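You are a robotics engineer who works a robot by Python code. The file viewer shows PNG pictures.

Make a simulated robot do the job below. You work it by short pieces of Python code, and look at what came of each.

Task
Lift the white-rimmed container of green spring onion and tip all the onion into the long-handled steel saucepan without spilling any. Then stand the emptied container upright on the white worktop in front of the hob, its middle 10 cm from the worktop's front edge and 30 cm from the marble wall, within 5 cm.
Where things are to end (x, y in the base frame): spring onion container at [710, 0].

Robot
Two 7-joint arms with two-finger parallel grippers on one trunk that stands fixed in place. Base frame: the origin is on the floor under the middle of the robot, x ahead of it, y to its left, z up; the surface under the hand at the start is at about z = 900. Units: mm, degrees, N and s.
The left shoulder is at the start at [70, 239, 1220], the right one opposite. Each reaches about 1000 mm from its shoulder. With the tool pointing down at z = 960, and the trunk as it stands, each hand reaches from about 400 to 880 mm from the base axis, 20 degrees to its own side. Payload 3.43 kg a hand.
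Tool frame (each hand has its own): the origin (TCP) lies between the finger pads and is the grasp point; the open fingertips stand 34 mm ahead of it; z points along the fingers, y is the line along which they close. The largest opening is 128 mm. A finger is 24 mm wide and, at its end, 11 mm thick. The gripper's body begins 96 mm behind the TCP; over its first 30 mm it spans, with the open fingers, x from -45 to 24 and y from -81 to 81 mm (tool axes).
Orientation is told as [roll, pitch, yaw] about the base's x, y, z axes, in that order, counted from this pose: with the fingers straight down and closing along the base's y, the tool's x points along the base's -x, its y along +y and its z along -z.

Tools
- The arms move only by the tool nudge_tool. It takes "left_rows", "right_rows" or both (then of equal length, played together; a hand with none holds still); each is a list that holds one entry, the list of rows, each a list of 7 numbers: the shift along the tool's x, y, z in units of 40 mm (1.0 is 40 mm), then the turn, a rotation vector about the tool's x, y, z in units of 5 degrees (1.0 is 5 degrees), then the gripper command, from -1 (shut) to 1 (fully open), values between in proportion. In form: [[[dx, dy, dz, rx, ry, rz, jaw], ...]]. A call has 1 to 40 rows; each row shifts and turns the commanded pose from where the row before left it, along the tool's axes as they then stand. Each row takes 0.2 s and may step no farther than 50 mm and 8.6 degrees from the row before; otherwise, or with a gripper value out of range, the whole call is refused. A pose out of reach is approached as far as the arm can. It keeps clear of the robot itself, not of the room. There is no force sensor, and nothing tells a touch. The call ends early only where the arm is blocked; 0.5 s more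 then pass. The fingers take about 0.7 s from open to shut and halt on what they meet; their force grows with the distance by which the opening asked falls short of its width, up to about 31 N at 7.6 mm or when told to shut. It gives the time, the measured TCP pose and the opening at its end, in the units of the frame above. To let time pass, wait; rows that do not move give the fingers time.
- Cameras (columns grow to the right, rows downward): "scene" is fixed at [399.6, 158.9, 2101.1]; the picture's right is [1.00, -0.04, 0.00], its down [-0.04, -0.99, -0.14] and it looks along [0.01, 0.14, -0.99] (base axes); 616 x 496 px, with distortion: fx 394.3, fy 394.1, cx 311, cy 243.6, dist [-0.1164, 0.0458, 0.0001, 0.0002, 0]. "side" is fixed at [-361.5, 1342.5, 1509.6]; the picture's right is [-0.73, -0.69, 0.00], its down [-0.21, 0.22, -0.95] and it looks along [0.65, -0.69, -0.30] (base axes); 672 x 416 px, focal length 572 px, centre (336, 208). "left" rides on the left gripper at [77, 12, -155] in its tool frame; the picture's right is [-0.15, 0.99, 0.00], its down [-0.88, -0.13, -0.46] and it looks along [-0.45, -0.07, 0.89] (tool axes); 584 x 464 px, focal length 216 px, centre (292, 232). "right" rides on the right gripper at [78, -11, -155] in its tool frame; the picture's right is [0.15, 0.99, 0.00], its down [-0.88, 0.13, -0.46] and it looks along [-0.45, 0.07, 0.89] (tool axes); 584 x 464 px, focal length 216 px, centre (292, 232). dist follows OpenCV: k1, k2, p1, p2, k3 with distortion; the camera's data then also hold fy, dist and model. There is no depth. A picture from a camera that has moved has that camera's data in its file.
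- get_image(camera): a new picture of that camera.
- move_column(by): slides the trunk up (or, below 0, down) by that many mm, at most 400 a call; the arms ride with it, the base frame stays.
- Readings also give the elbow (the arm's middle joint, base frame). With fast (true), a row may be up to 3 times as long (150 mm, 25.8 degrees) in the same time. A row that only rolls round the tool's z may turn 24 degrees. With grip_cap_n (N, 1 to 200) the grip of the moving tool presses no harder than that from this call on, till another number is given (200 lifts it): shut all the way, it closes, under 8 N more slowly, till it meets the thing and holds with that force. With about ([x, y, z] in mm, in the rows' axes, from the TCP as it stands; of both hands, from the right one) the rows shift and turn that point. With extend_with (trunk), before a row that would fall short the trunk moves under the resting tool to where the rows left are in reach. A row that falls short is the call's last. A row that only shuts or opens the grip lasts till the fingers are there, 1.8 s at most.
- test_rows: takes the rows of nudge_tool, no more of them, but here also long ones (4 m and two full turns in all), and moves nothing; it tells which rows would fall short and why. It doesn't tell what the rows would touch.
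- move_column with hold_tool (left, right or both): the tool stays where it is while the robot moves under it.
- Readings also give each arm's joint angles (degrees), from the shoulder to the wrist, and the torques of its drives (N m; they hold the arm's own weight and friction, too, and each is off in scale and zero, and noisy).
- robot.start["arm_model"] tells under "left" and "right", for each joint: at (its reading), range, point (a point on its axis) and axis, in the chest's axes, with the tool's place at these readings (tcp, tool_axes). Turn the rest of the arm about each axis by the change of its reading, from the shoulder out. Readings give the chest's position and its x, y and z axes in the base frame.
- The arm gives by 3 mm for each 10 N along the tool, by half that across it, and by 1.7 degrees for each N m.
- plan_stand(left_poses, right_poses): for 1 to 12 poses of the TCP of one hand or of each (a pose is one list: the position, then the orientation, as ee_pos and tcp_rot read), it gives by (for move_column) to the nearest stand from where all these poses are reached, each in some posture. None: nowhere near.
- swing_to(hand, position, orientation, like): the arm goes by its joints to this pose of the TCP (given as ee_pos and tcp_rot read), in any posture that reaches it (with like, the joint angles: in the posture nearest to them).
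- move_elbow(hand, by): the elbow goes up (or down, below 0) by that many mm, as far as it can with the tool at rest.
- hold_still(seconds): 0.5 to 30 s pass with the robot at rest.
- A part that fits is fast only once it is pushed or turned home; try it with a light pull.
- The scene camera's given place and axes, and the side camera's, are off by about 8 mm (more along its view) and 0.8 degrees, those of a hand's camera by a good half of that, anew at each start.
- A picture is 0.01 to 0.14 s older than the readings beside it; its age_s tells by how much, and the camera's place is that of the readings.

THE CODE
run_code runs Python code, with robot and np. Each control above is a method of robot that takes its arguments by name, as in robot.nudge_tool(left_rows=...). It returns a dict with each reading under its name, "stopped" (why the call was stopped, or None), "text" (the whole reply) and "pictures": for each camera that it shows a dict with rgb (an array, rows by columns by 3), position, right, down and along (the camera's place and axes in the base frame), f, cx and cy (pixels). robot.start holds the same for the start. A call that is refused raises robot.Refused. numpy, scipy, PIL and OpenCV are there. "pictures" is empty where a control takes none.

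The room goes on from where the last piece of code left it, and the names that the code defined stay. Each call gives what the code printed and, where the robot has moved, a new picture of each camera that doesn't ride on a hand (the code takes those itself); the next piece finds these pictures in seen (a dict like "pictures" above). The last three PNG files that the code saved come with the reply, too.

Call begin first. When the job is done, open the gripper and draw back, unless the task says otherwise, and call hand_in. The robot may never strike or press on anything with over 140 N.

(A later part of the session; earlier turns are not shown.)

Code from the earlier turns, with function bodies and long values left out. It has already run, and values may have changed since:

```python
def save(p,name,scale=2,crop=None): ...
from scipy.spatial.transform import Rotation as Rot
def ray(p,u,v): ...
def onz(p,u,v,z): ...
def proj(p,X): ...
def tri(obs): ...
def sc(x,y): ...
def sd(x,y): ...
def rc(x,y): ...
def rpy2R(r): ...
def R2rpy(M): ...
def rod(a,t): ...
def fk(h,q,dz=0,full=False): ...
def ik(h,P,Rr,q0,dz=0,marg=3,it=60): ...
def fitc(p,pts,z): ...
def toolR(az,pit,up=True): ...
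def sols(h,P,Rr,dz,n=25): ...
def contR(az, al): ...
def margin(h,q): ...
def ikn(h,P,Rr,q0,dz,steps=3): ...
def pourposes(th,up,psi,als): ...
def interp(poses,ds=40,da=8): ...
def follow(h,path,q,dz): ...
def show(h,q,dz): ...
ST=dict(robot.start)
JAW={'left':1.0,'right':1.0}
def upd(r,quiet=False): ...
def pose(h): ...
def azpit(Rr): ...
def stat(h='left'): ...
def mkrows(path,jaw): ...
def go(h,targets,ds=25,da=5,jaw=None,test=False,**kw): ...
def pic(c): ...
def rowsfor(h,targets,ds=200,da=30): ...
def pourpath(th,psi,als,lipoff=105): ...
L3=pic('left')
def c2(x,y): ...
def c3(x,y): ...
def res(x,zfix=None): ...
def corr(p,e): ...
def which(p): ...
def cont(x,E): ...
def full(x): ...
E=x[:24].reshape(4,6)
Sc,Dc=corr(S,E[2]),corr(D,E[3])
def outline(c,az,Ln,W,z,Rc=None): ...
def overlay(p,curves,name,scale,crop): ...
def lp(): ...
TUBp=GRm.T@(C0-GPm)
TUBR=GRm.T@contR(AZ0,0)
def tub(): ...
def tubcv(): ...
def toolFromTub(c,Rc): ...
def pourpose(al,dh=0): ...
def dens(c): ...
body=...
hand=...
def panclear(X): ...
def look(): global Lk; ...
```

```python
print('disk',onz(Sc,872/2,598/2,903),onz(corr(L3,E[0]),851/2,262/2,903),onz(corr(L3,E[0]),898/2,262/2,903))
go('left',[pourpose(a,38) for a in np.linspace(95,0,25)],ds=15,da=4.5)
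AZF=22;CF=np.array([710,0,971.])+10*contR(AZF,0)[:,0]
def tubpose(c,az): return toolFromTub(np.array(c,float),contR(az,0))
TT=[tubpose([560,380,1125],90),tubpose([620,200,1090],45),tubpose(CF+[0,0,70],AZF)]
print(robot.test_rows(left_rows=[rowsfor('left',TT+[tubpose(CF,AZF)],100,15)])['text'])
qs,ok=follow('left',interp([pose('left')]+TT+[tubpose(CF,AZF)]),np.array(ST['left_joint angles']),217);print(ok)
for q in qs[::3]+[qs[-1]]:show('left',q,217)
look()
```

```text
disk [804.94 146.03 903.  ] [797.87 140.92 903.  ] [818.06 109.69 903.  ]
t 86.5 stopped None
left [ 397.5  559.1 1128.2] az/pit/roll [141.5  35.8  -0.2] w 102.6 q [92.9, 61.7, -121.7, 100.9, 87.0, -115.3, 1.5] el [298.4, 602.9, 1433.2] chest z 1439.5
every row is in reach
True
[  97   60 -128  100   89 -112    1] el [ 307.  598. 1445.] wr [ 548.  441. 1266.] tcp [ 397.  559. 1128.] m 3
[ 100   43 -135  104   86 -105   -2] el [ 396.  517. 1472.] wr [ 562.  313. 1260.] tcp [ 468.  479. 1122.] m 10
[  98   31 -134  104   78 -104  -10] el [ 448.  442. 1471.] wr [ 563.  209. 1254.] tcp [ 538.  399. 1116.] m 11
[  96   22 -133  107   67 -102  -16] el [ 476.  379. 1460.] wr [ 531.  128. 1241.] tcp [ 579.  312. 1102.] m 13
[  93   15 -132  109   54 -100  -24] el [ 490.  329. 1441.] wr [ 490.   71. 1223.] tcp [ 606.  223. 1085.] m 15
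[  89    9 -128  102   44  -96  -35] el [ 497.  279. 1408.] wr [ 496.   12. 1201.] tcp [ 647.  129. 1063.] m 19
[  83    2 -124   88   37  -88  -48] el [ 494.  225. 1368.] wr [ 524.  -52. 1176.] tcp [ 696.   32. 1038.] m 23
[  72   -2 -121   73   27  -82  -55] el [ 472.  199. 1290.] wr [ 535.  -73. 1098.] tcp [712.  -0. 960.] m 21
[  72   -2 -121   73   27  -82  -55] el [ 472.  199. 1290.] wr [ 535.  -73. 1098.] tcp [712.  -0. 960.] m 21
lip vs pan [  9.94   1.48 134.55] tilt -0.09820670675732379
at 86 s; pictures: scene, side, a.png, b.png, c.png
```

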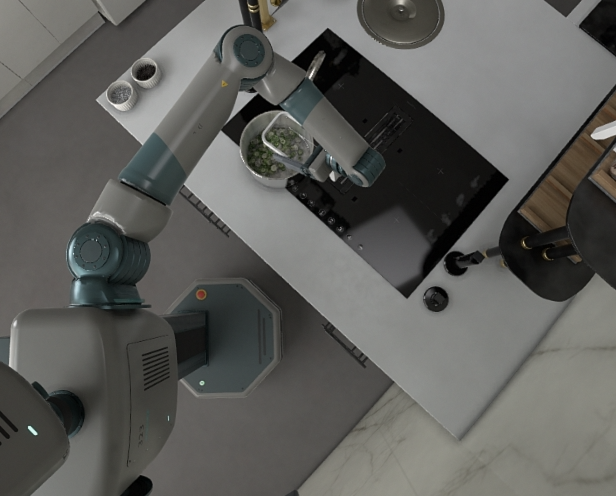

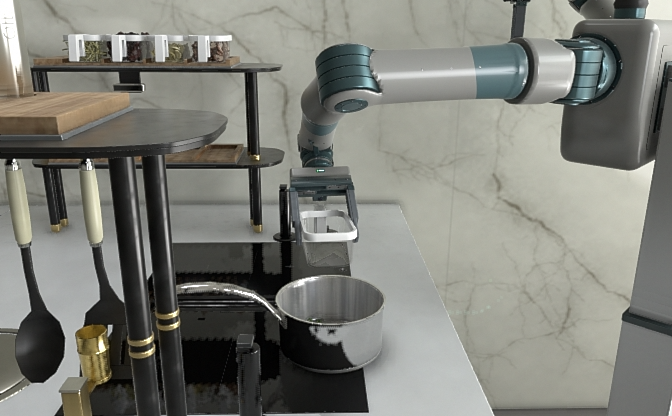

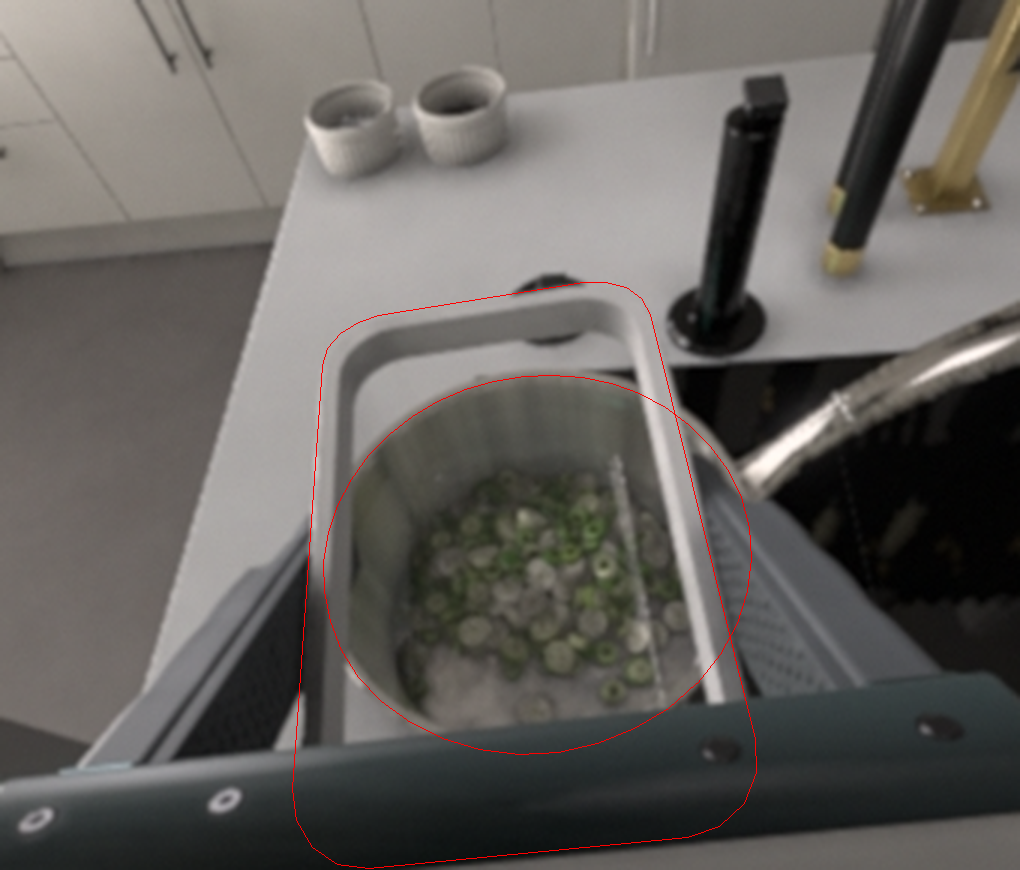

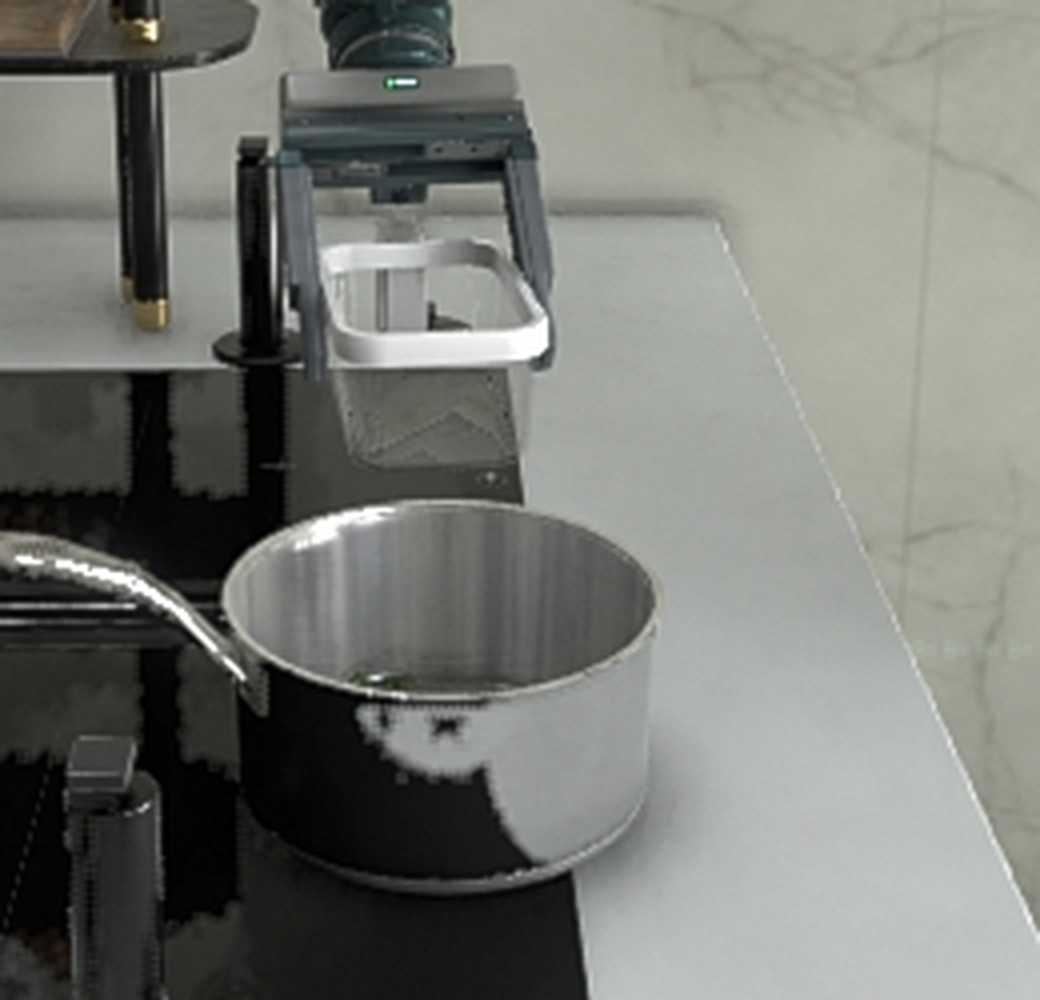

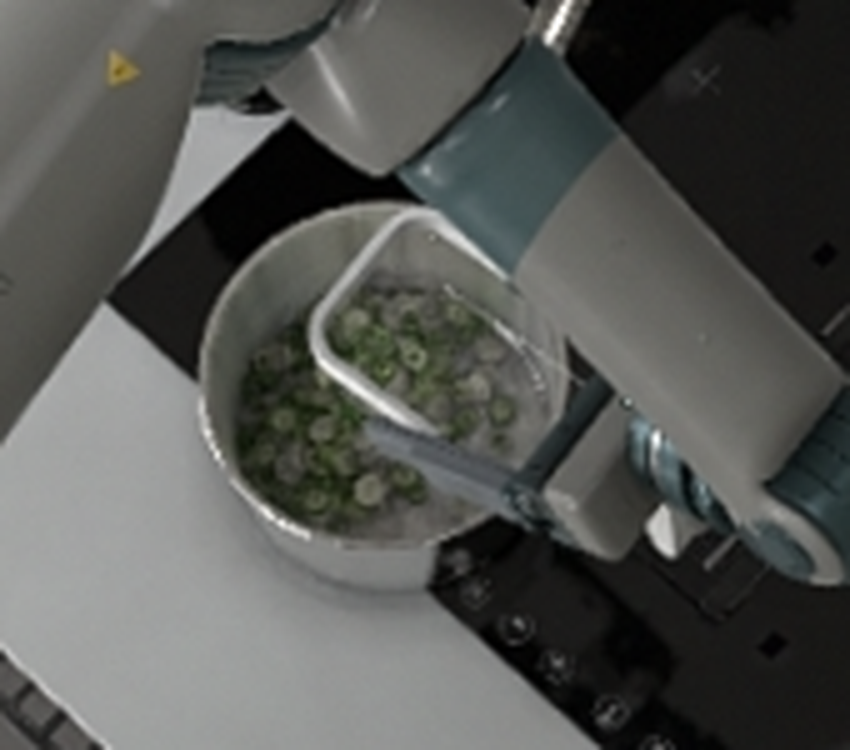

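```python
go('left',TT+[tubpose(CF+[0,0,25],AZF)],ds=18,da=4)
c,Rc=tub();print(c,Rot.from_matrix(Rc).as_euler('ZYX',degrees=True))
foot=[outline([c[0],c[1],0],AZF,150,90,900)]
Lk=lp();overlay(Lk,tubcv()[:1]+foot,'a.png',2,(0,0,584,464));overlay(corr(pic('side'),E[3]),tubcv()+foot,'b.png',6,(300,150,470,290));overlay(corr(pic('scene'),E[2]),foot,'c.png',4,(290,230,540,460))
```

```text
t 95.1 stopped None
t 96.8 stopped None
left [716.4  -1.5 987. ] az/pit/roll [21.9 36.  -0.4] w 102.6 q [78.6, -2.9, -126.6, 77.7, 33.8, -81.3, -50.2] el [486.7, 191.4, 1333.3] chest z 1436.6
[723.54   2.57 998.18] [21.92  0.1  -0.06]
at 97 s; pictures: scene, side, a.png, b.png, c.png
```

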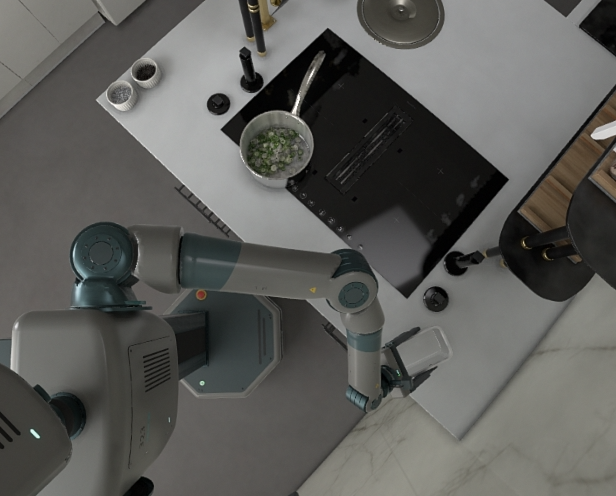

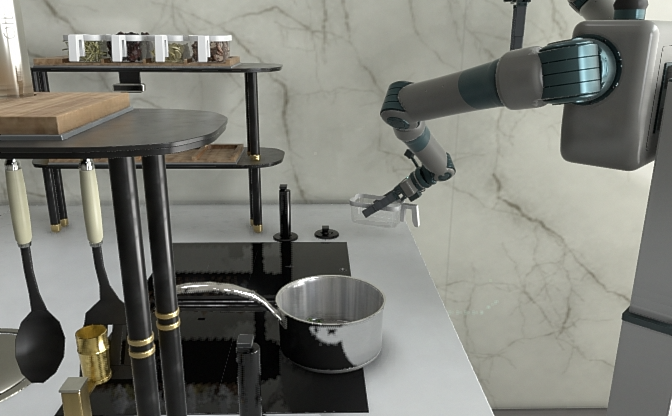

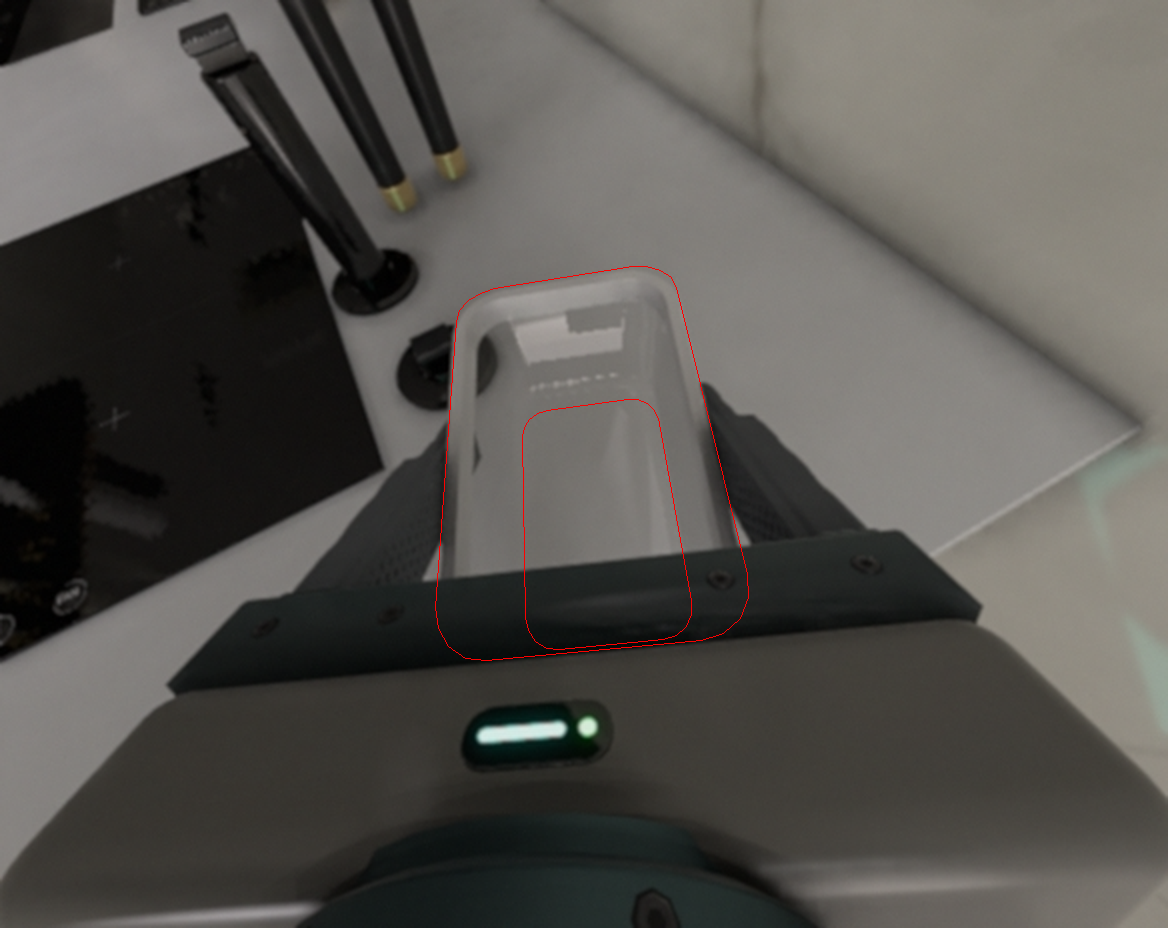

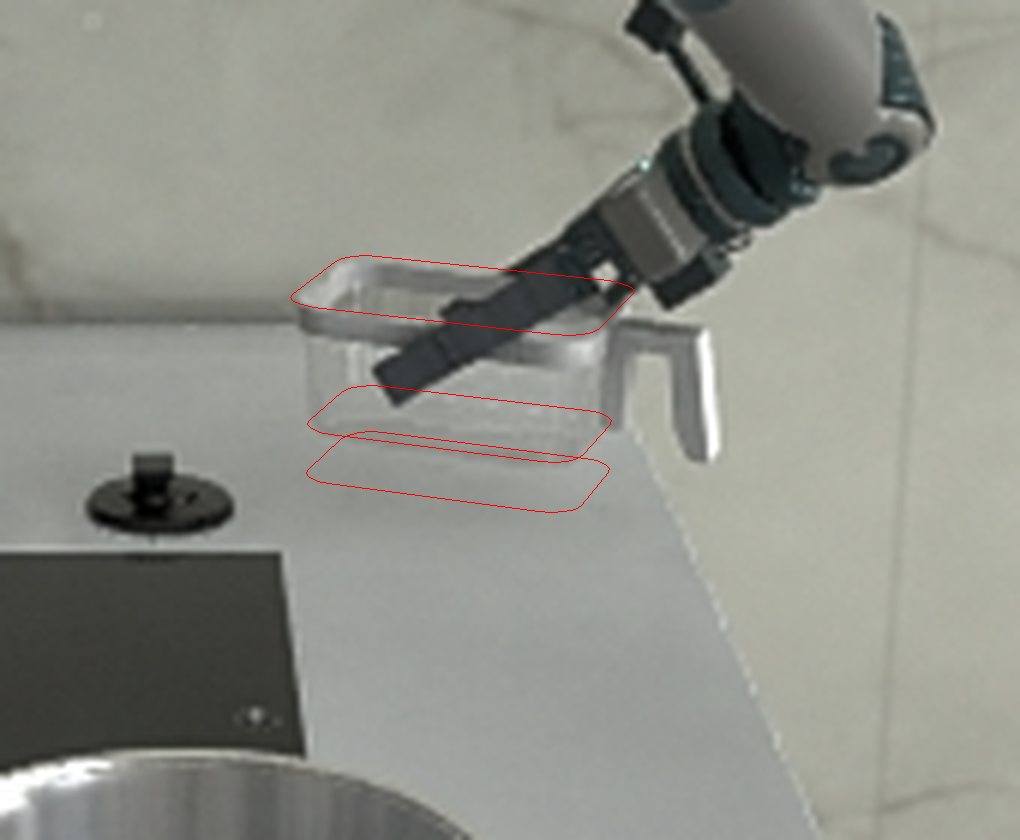

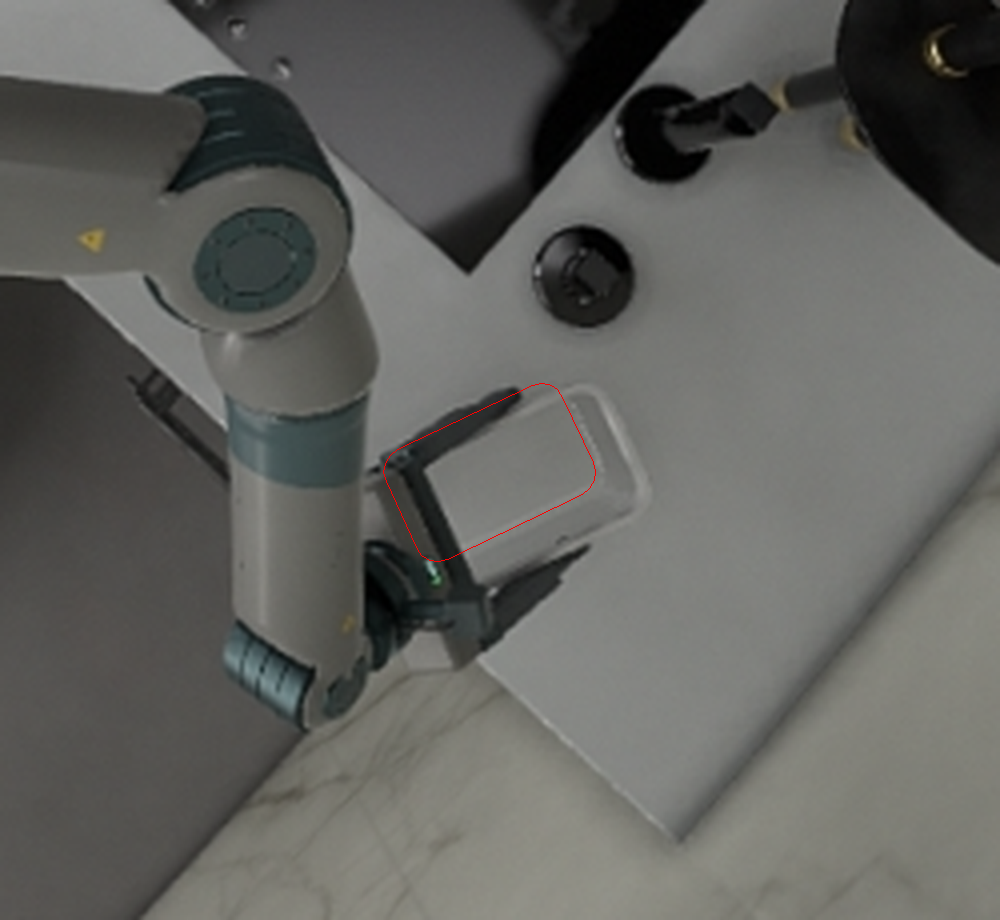

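```python
print(ST['left_joint torques'])
for dz in [8,3,0,-2]:
    go('left',[tubpose(CF+[0,0,dz],AZF)],ds=3)
    c,Rc=tub();print(dz,c,Rot.from_matrix(Rc).as_euler('ZYX',degrees=True),ST['left_joint torques'])
Lk=lp();overlay(Lk,tubcv()[:1],'a.png',3,(120,60,460,330));save(pic('side'),'b.png',8,(320,160,450,260))
```

```text
[37.35, -3.71, 9.77, 1.57, -0.77, -0.47, -0.27]
t 98.8 stopped None
left [710.8   1.1 968.2] az/pit/roll [21.9 36.  -0.4] w 102.6 q [74.8, -1.9, -124.2, 76.3, 29.9, -82.1, -51.7] el [478.3, 199.0, 1311.3] chest z 1438.8
8 [717.94   5.17 979.38] [21.92  0.1  -0.06] [36.39, -4.21, 9.75, 1.95, -0.81, -0.52, -0.24]
t 99.5 stopped None
left [711.4  -0.5 964.1] az/pit/roll [21.9 36.  -0.4] w 102.6 q [74.3, -2.2, -124.3, 75.4, 29.7, -81.8, -51.7] el [476.5, 195.9, 1308.7] chest z 1438.8
3 [718.54   3.57 975.28] [21.92  0.1  -0.06] [36.01, -5.28, 9.92, 1.51, -0.8, -0.41, -0.29]
t 100.3 stopped None
left [710.8   0.6 961.3] az/pit/roll [22.6 36.1 -0.4] w 102.6 q [73.9, -2.4, -124.2, 74.5, 29.6, -81.4, -51.7] el [474.6, 193.7, 1300.9] chest z 1438.0
0 [717.91   4.77 972.47] [22.62  0.2  -0.06] [31.36, -4.99, 8.3, 1.92, -0.18, -0.14, -0.25]
t 101.4 stopped None
left [714.1   0.6 959.7] az/pit/roll [21.9 36.3 -0.3] w 102.7 q [73.8, -2.3, -124.2, 74.0, 29.5, -80.6, -52.3] el [474.6, 193.7, 1300.9] chest z 1439.4
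-2 [721.29   4.71 970.84] [21.94  0.4  -0.11] [26.98, -7.51, 7.37, 2.75, -0.06, 0.81, -0.39]
at 101 s; pictures: scene, side, a.png, b.png
```

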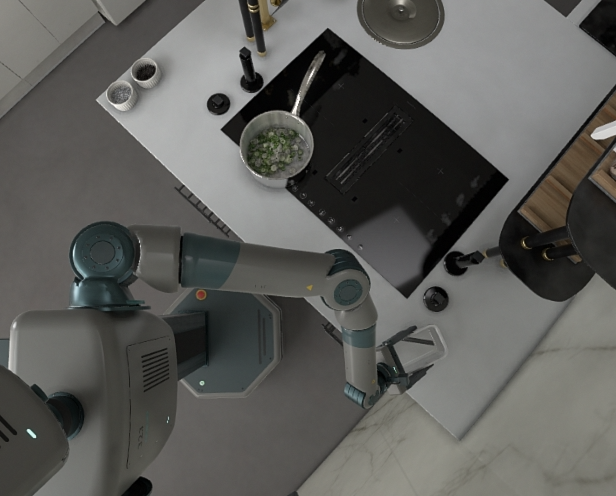

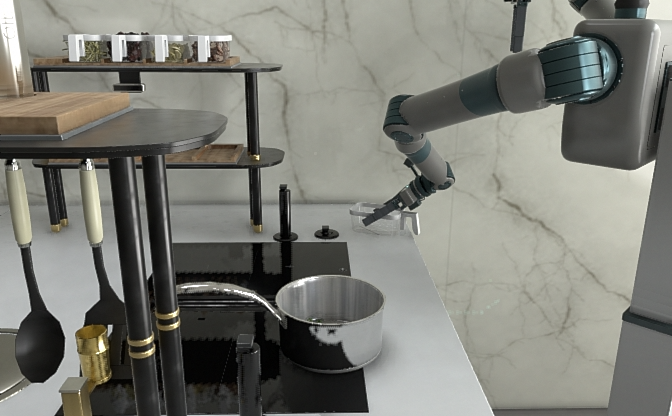

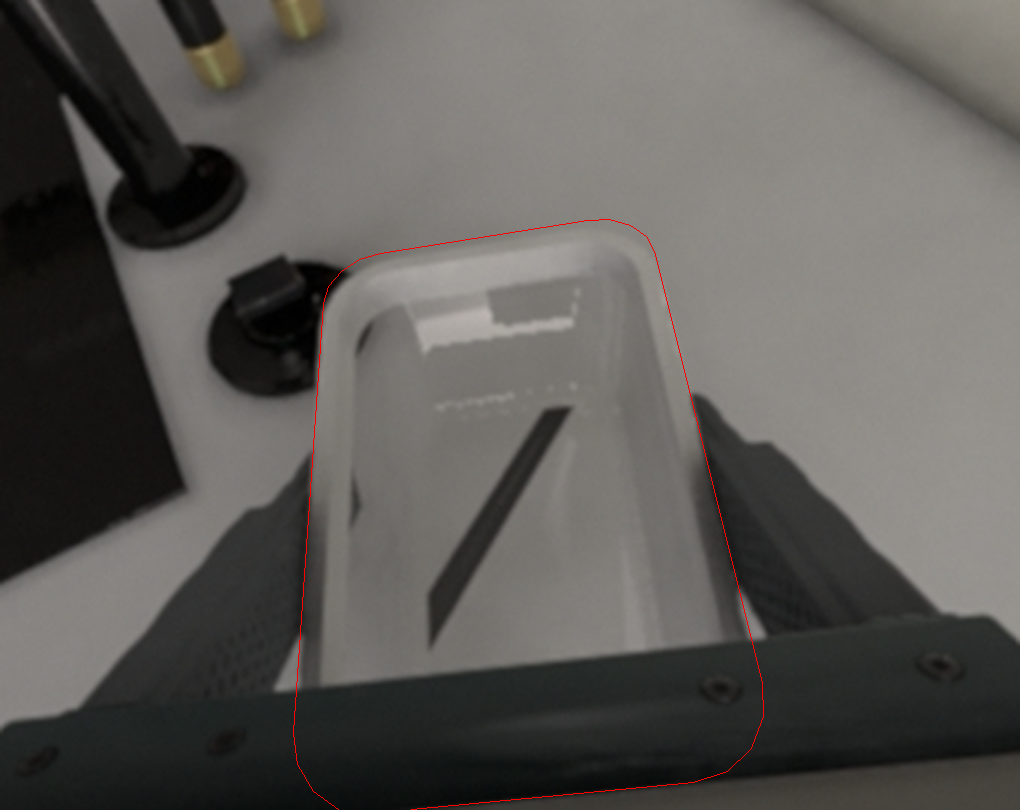

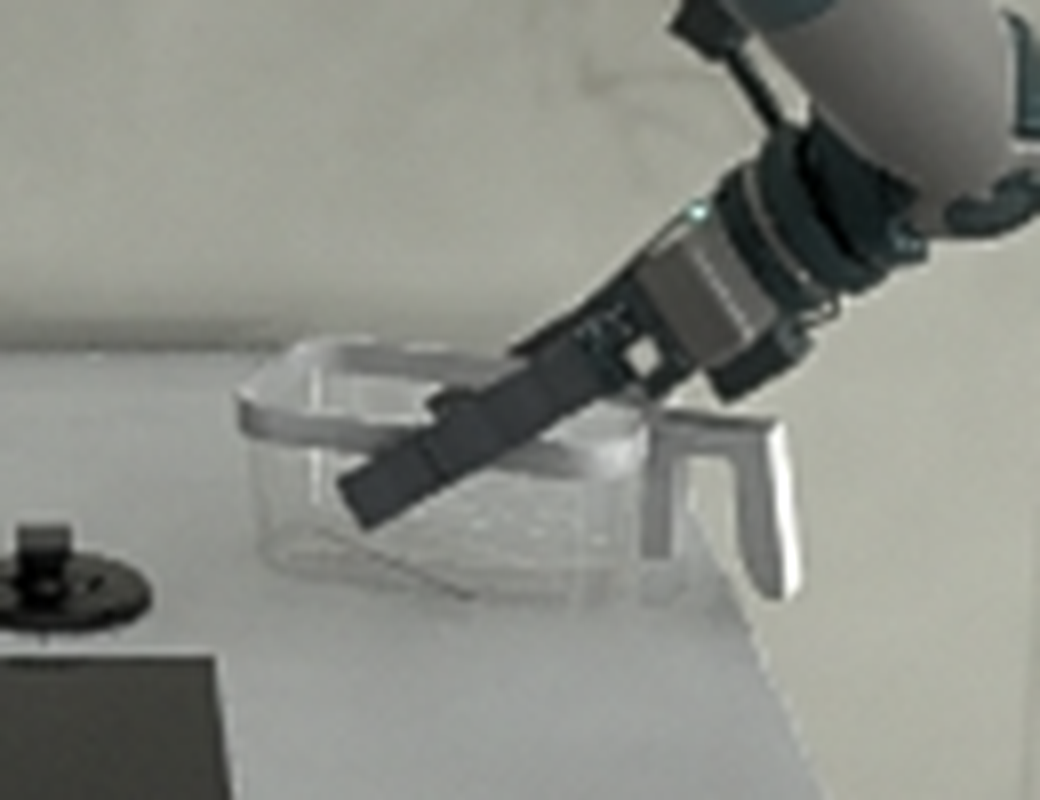

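```python
p,r=pose('left')
up=r.T@np.array([0,0,0.8])/40
upd(robot.nudge_tool(left_rows=[[[float(up[0]),float(up[1]),float(up[2]),0,0,0,0.45]]+[[0,0,0,0,0,0,j] for j in [0.52,0.58,0.64,0.7,0.8,0.9,1,1,1]]]));JAW['left']=1.0;stat()
p,r=pose('left')
go('left',[(p-40*r[:,2]+[0,0,25],r),(p-80*r[:,2]+[0,0,110],toolR(AZF,45))],ds=10)
L8=lp();save(L8,'a.png',2);save(pic('side'),'b.png',8,(320,160,450,260))
```

```text
t 103.9 stopped None
left [714.2  -0.5 954.7] az/pit/roll [21.7 35.3 -0.7] w 127.6 q [73.3, -2.9, -124.8, 73.5, 28.7, -81.1, -51.9] el [472.5, 187.0, 1301.0] chest z 1438.5
t 108.2 stopped None
left [ 651.1  -25.1 1112.7] az/pit/roll [21.8 45.1  0.1] w 127.6 q [87.6, 2.7, -111.7, 98.3, 45.6, -93.5, -54.6] el [496.6, 228.2, 1408.3] chest z 1437.1
at 108 s; pictures: scene, side, a.png, b.png
```

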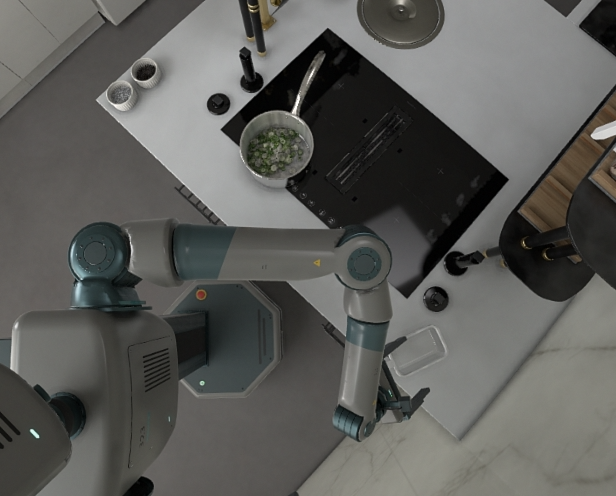

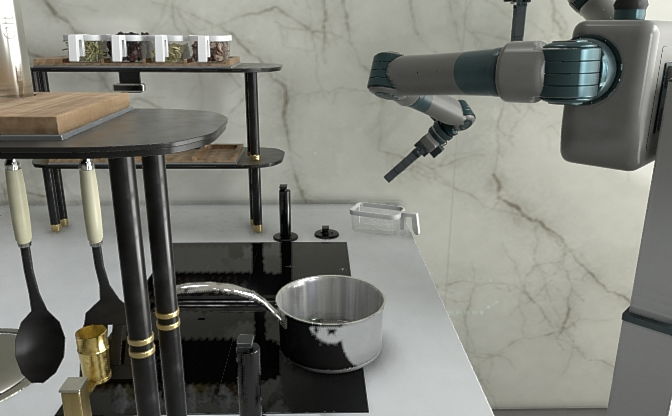

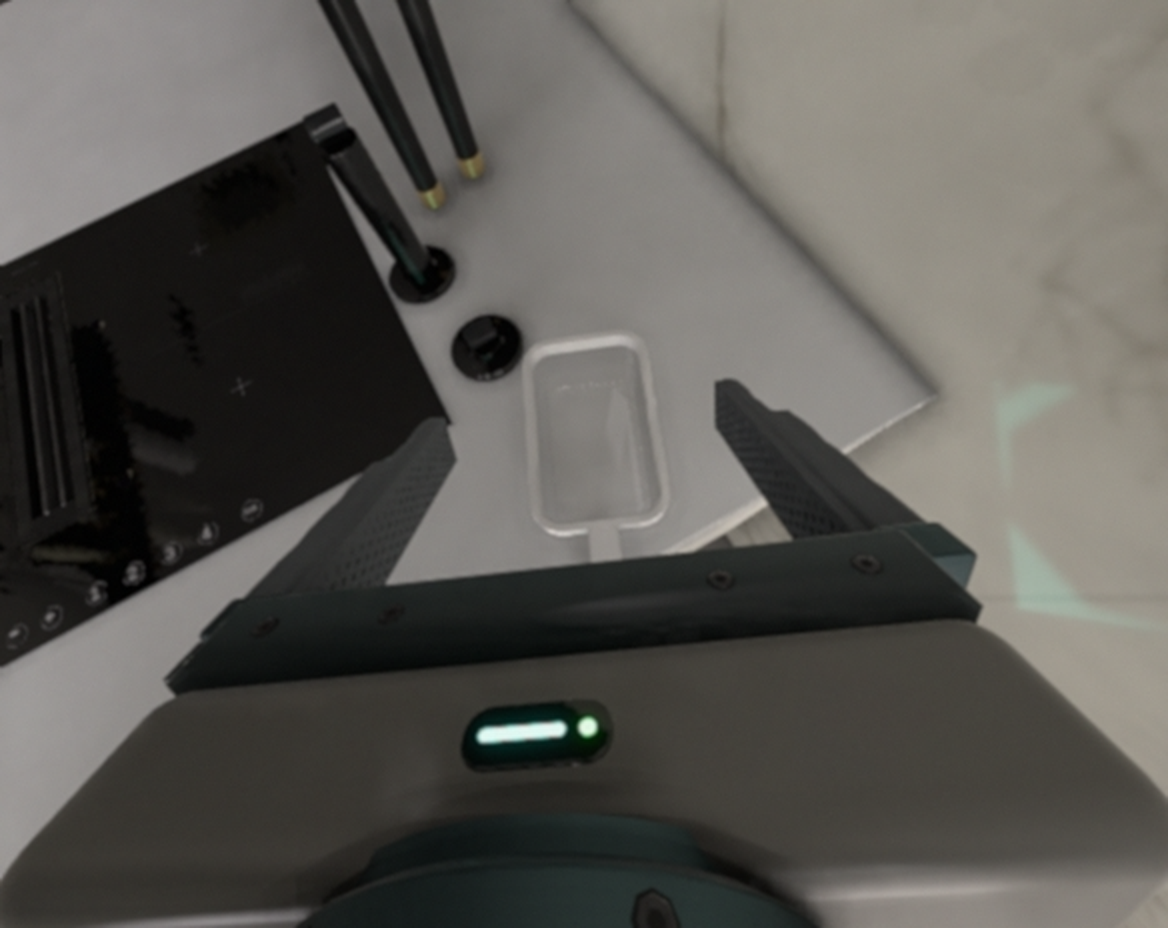

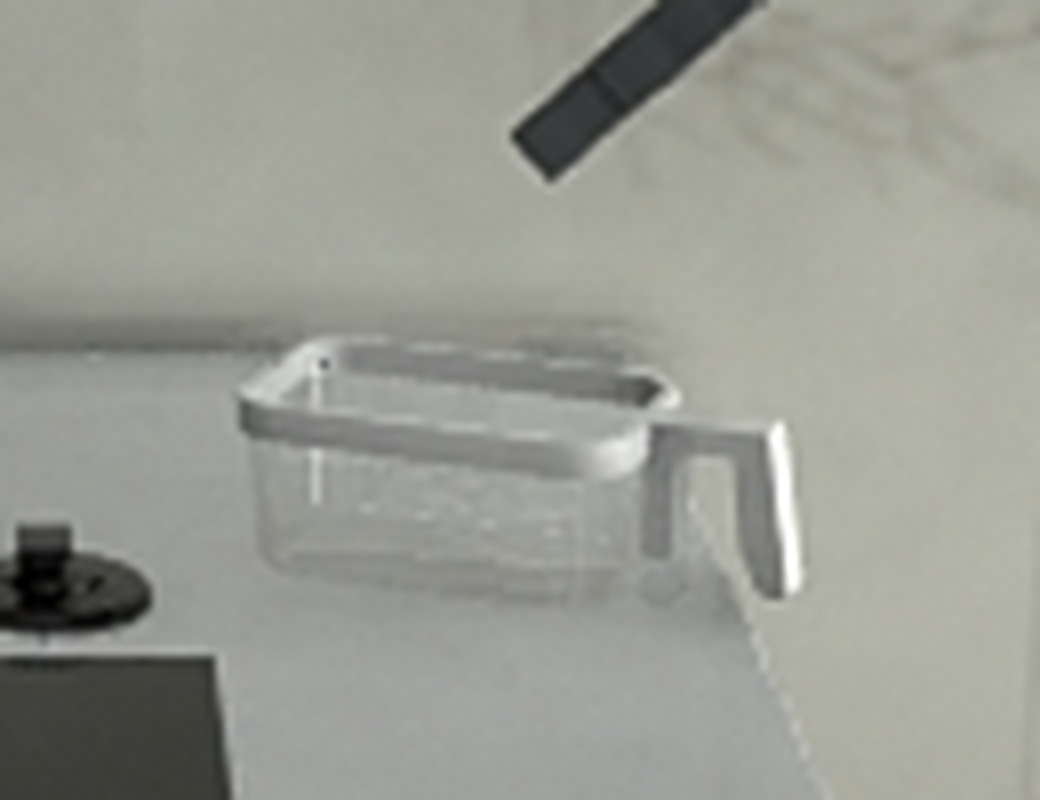

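```python
e=[onz(L8,x/2,y/2,971) for x,y in [(583,336),(602,524),(525,440),(661,425)]]
cen=np.mean(e,0);print('tub centre',cen,'off target',np.linalg.norm(cen[:2]-[710,0]))
corner=onz(L8,938/2,394/2,900);w1=onz(L8,722/2,165/2,900);e1=onz(L8,690/2,543/2,900)
def dl(P,a,b): d=(b-a)[:2];d/=np.linalg.norm(d);v=(P-a)[:2];return abs(d[0]*v[1]-d[1]*v[0])
print('to wall',dl(cen,corner,w1),'to edge',dl(cen,corner,e1))
T=[([560,150,1200],toolR(50,50)),([400,430,1210],toolR(100,55))]
rr=go('left',T,test=True)
if 'every row' in rr['text']: go('left',T,ds=25,da=5)
L9=lp();save(L9,'a.png',2);save(pic('scene'),'b.png',2);save(pic('right'),'c.png',2)
```

```text
tub centre [716.34  -1.33 971.  ] off target 6.478510679991643
to wall 290.54018602750125 to edge 108.58531076814658
22 every row is in reach
t 114.0 stopped None
left [ 399.6  430.4 1209.5] az/pit/roll [100.2  55.2   0.1] w 127.6 q [111.5, 59.7, -124.3, 136.4, 82.7, -106.3, -5.4] el [301.5, 597.1, 1512.8] chest z 1440.8
at 114 s; pictures: scene, side, a.png, b.png, c.png
```

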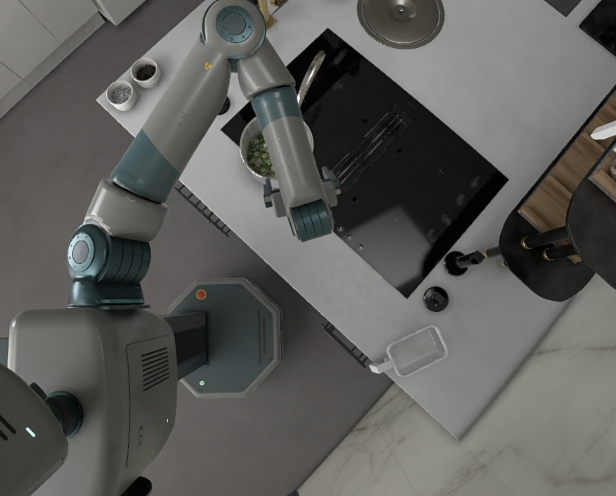

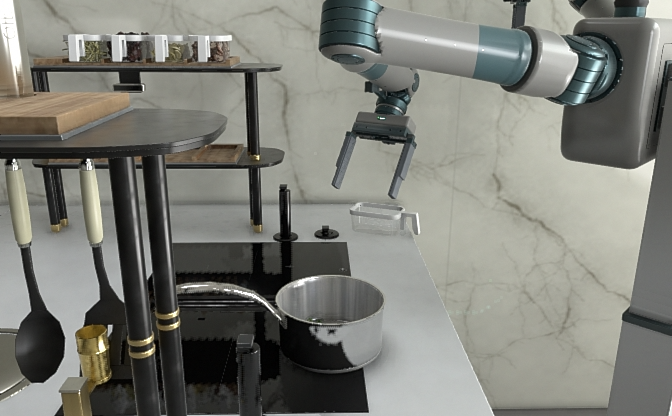

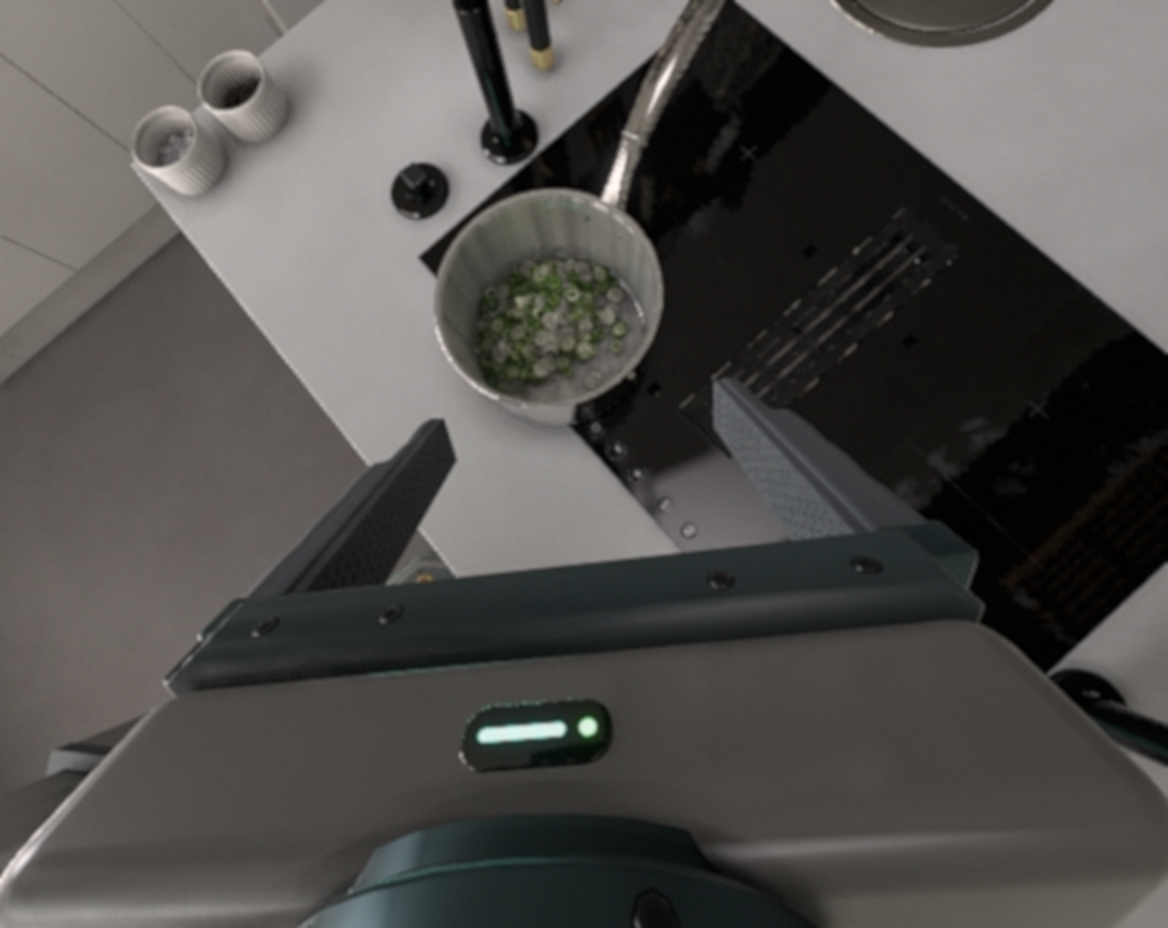

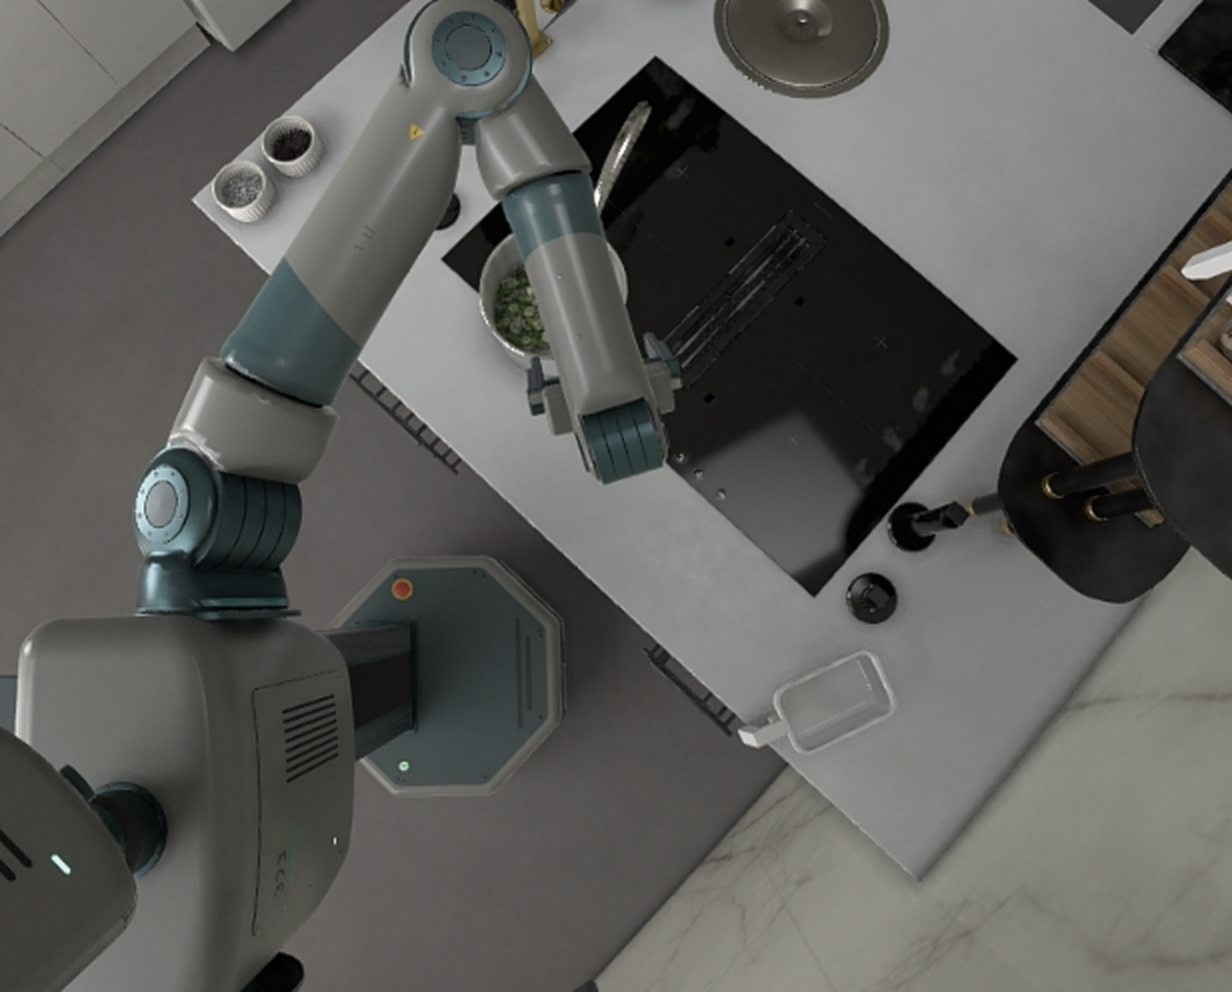

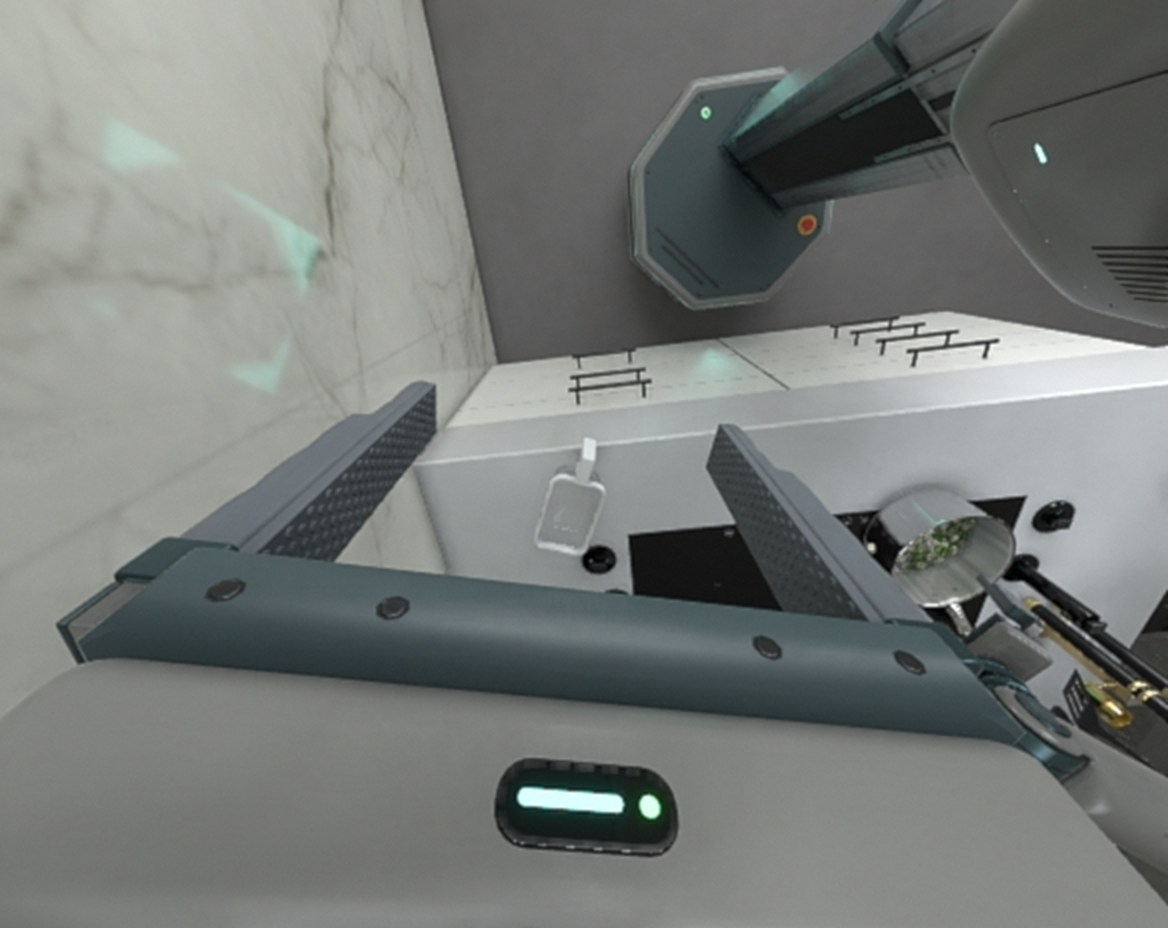

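Request:
hand_in()

```text
Handed in.
```

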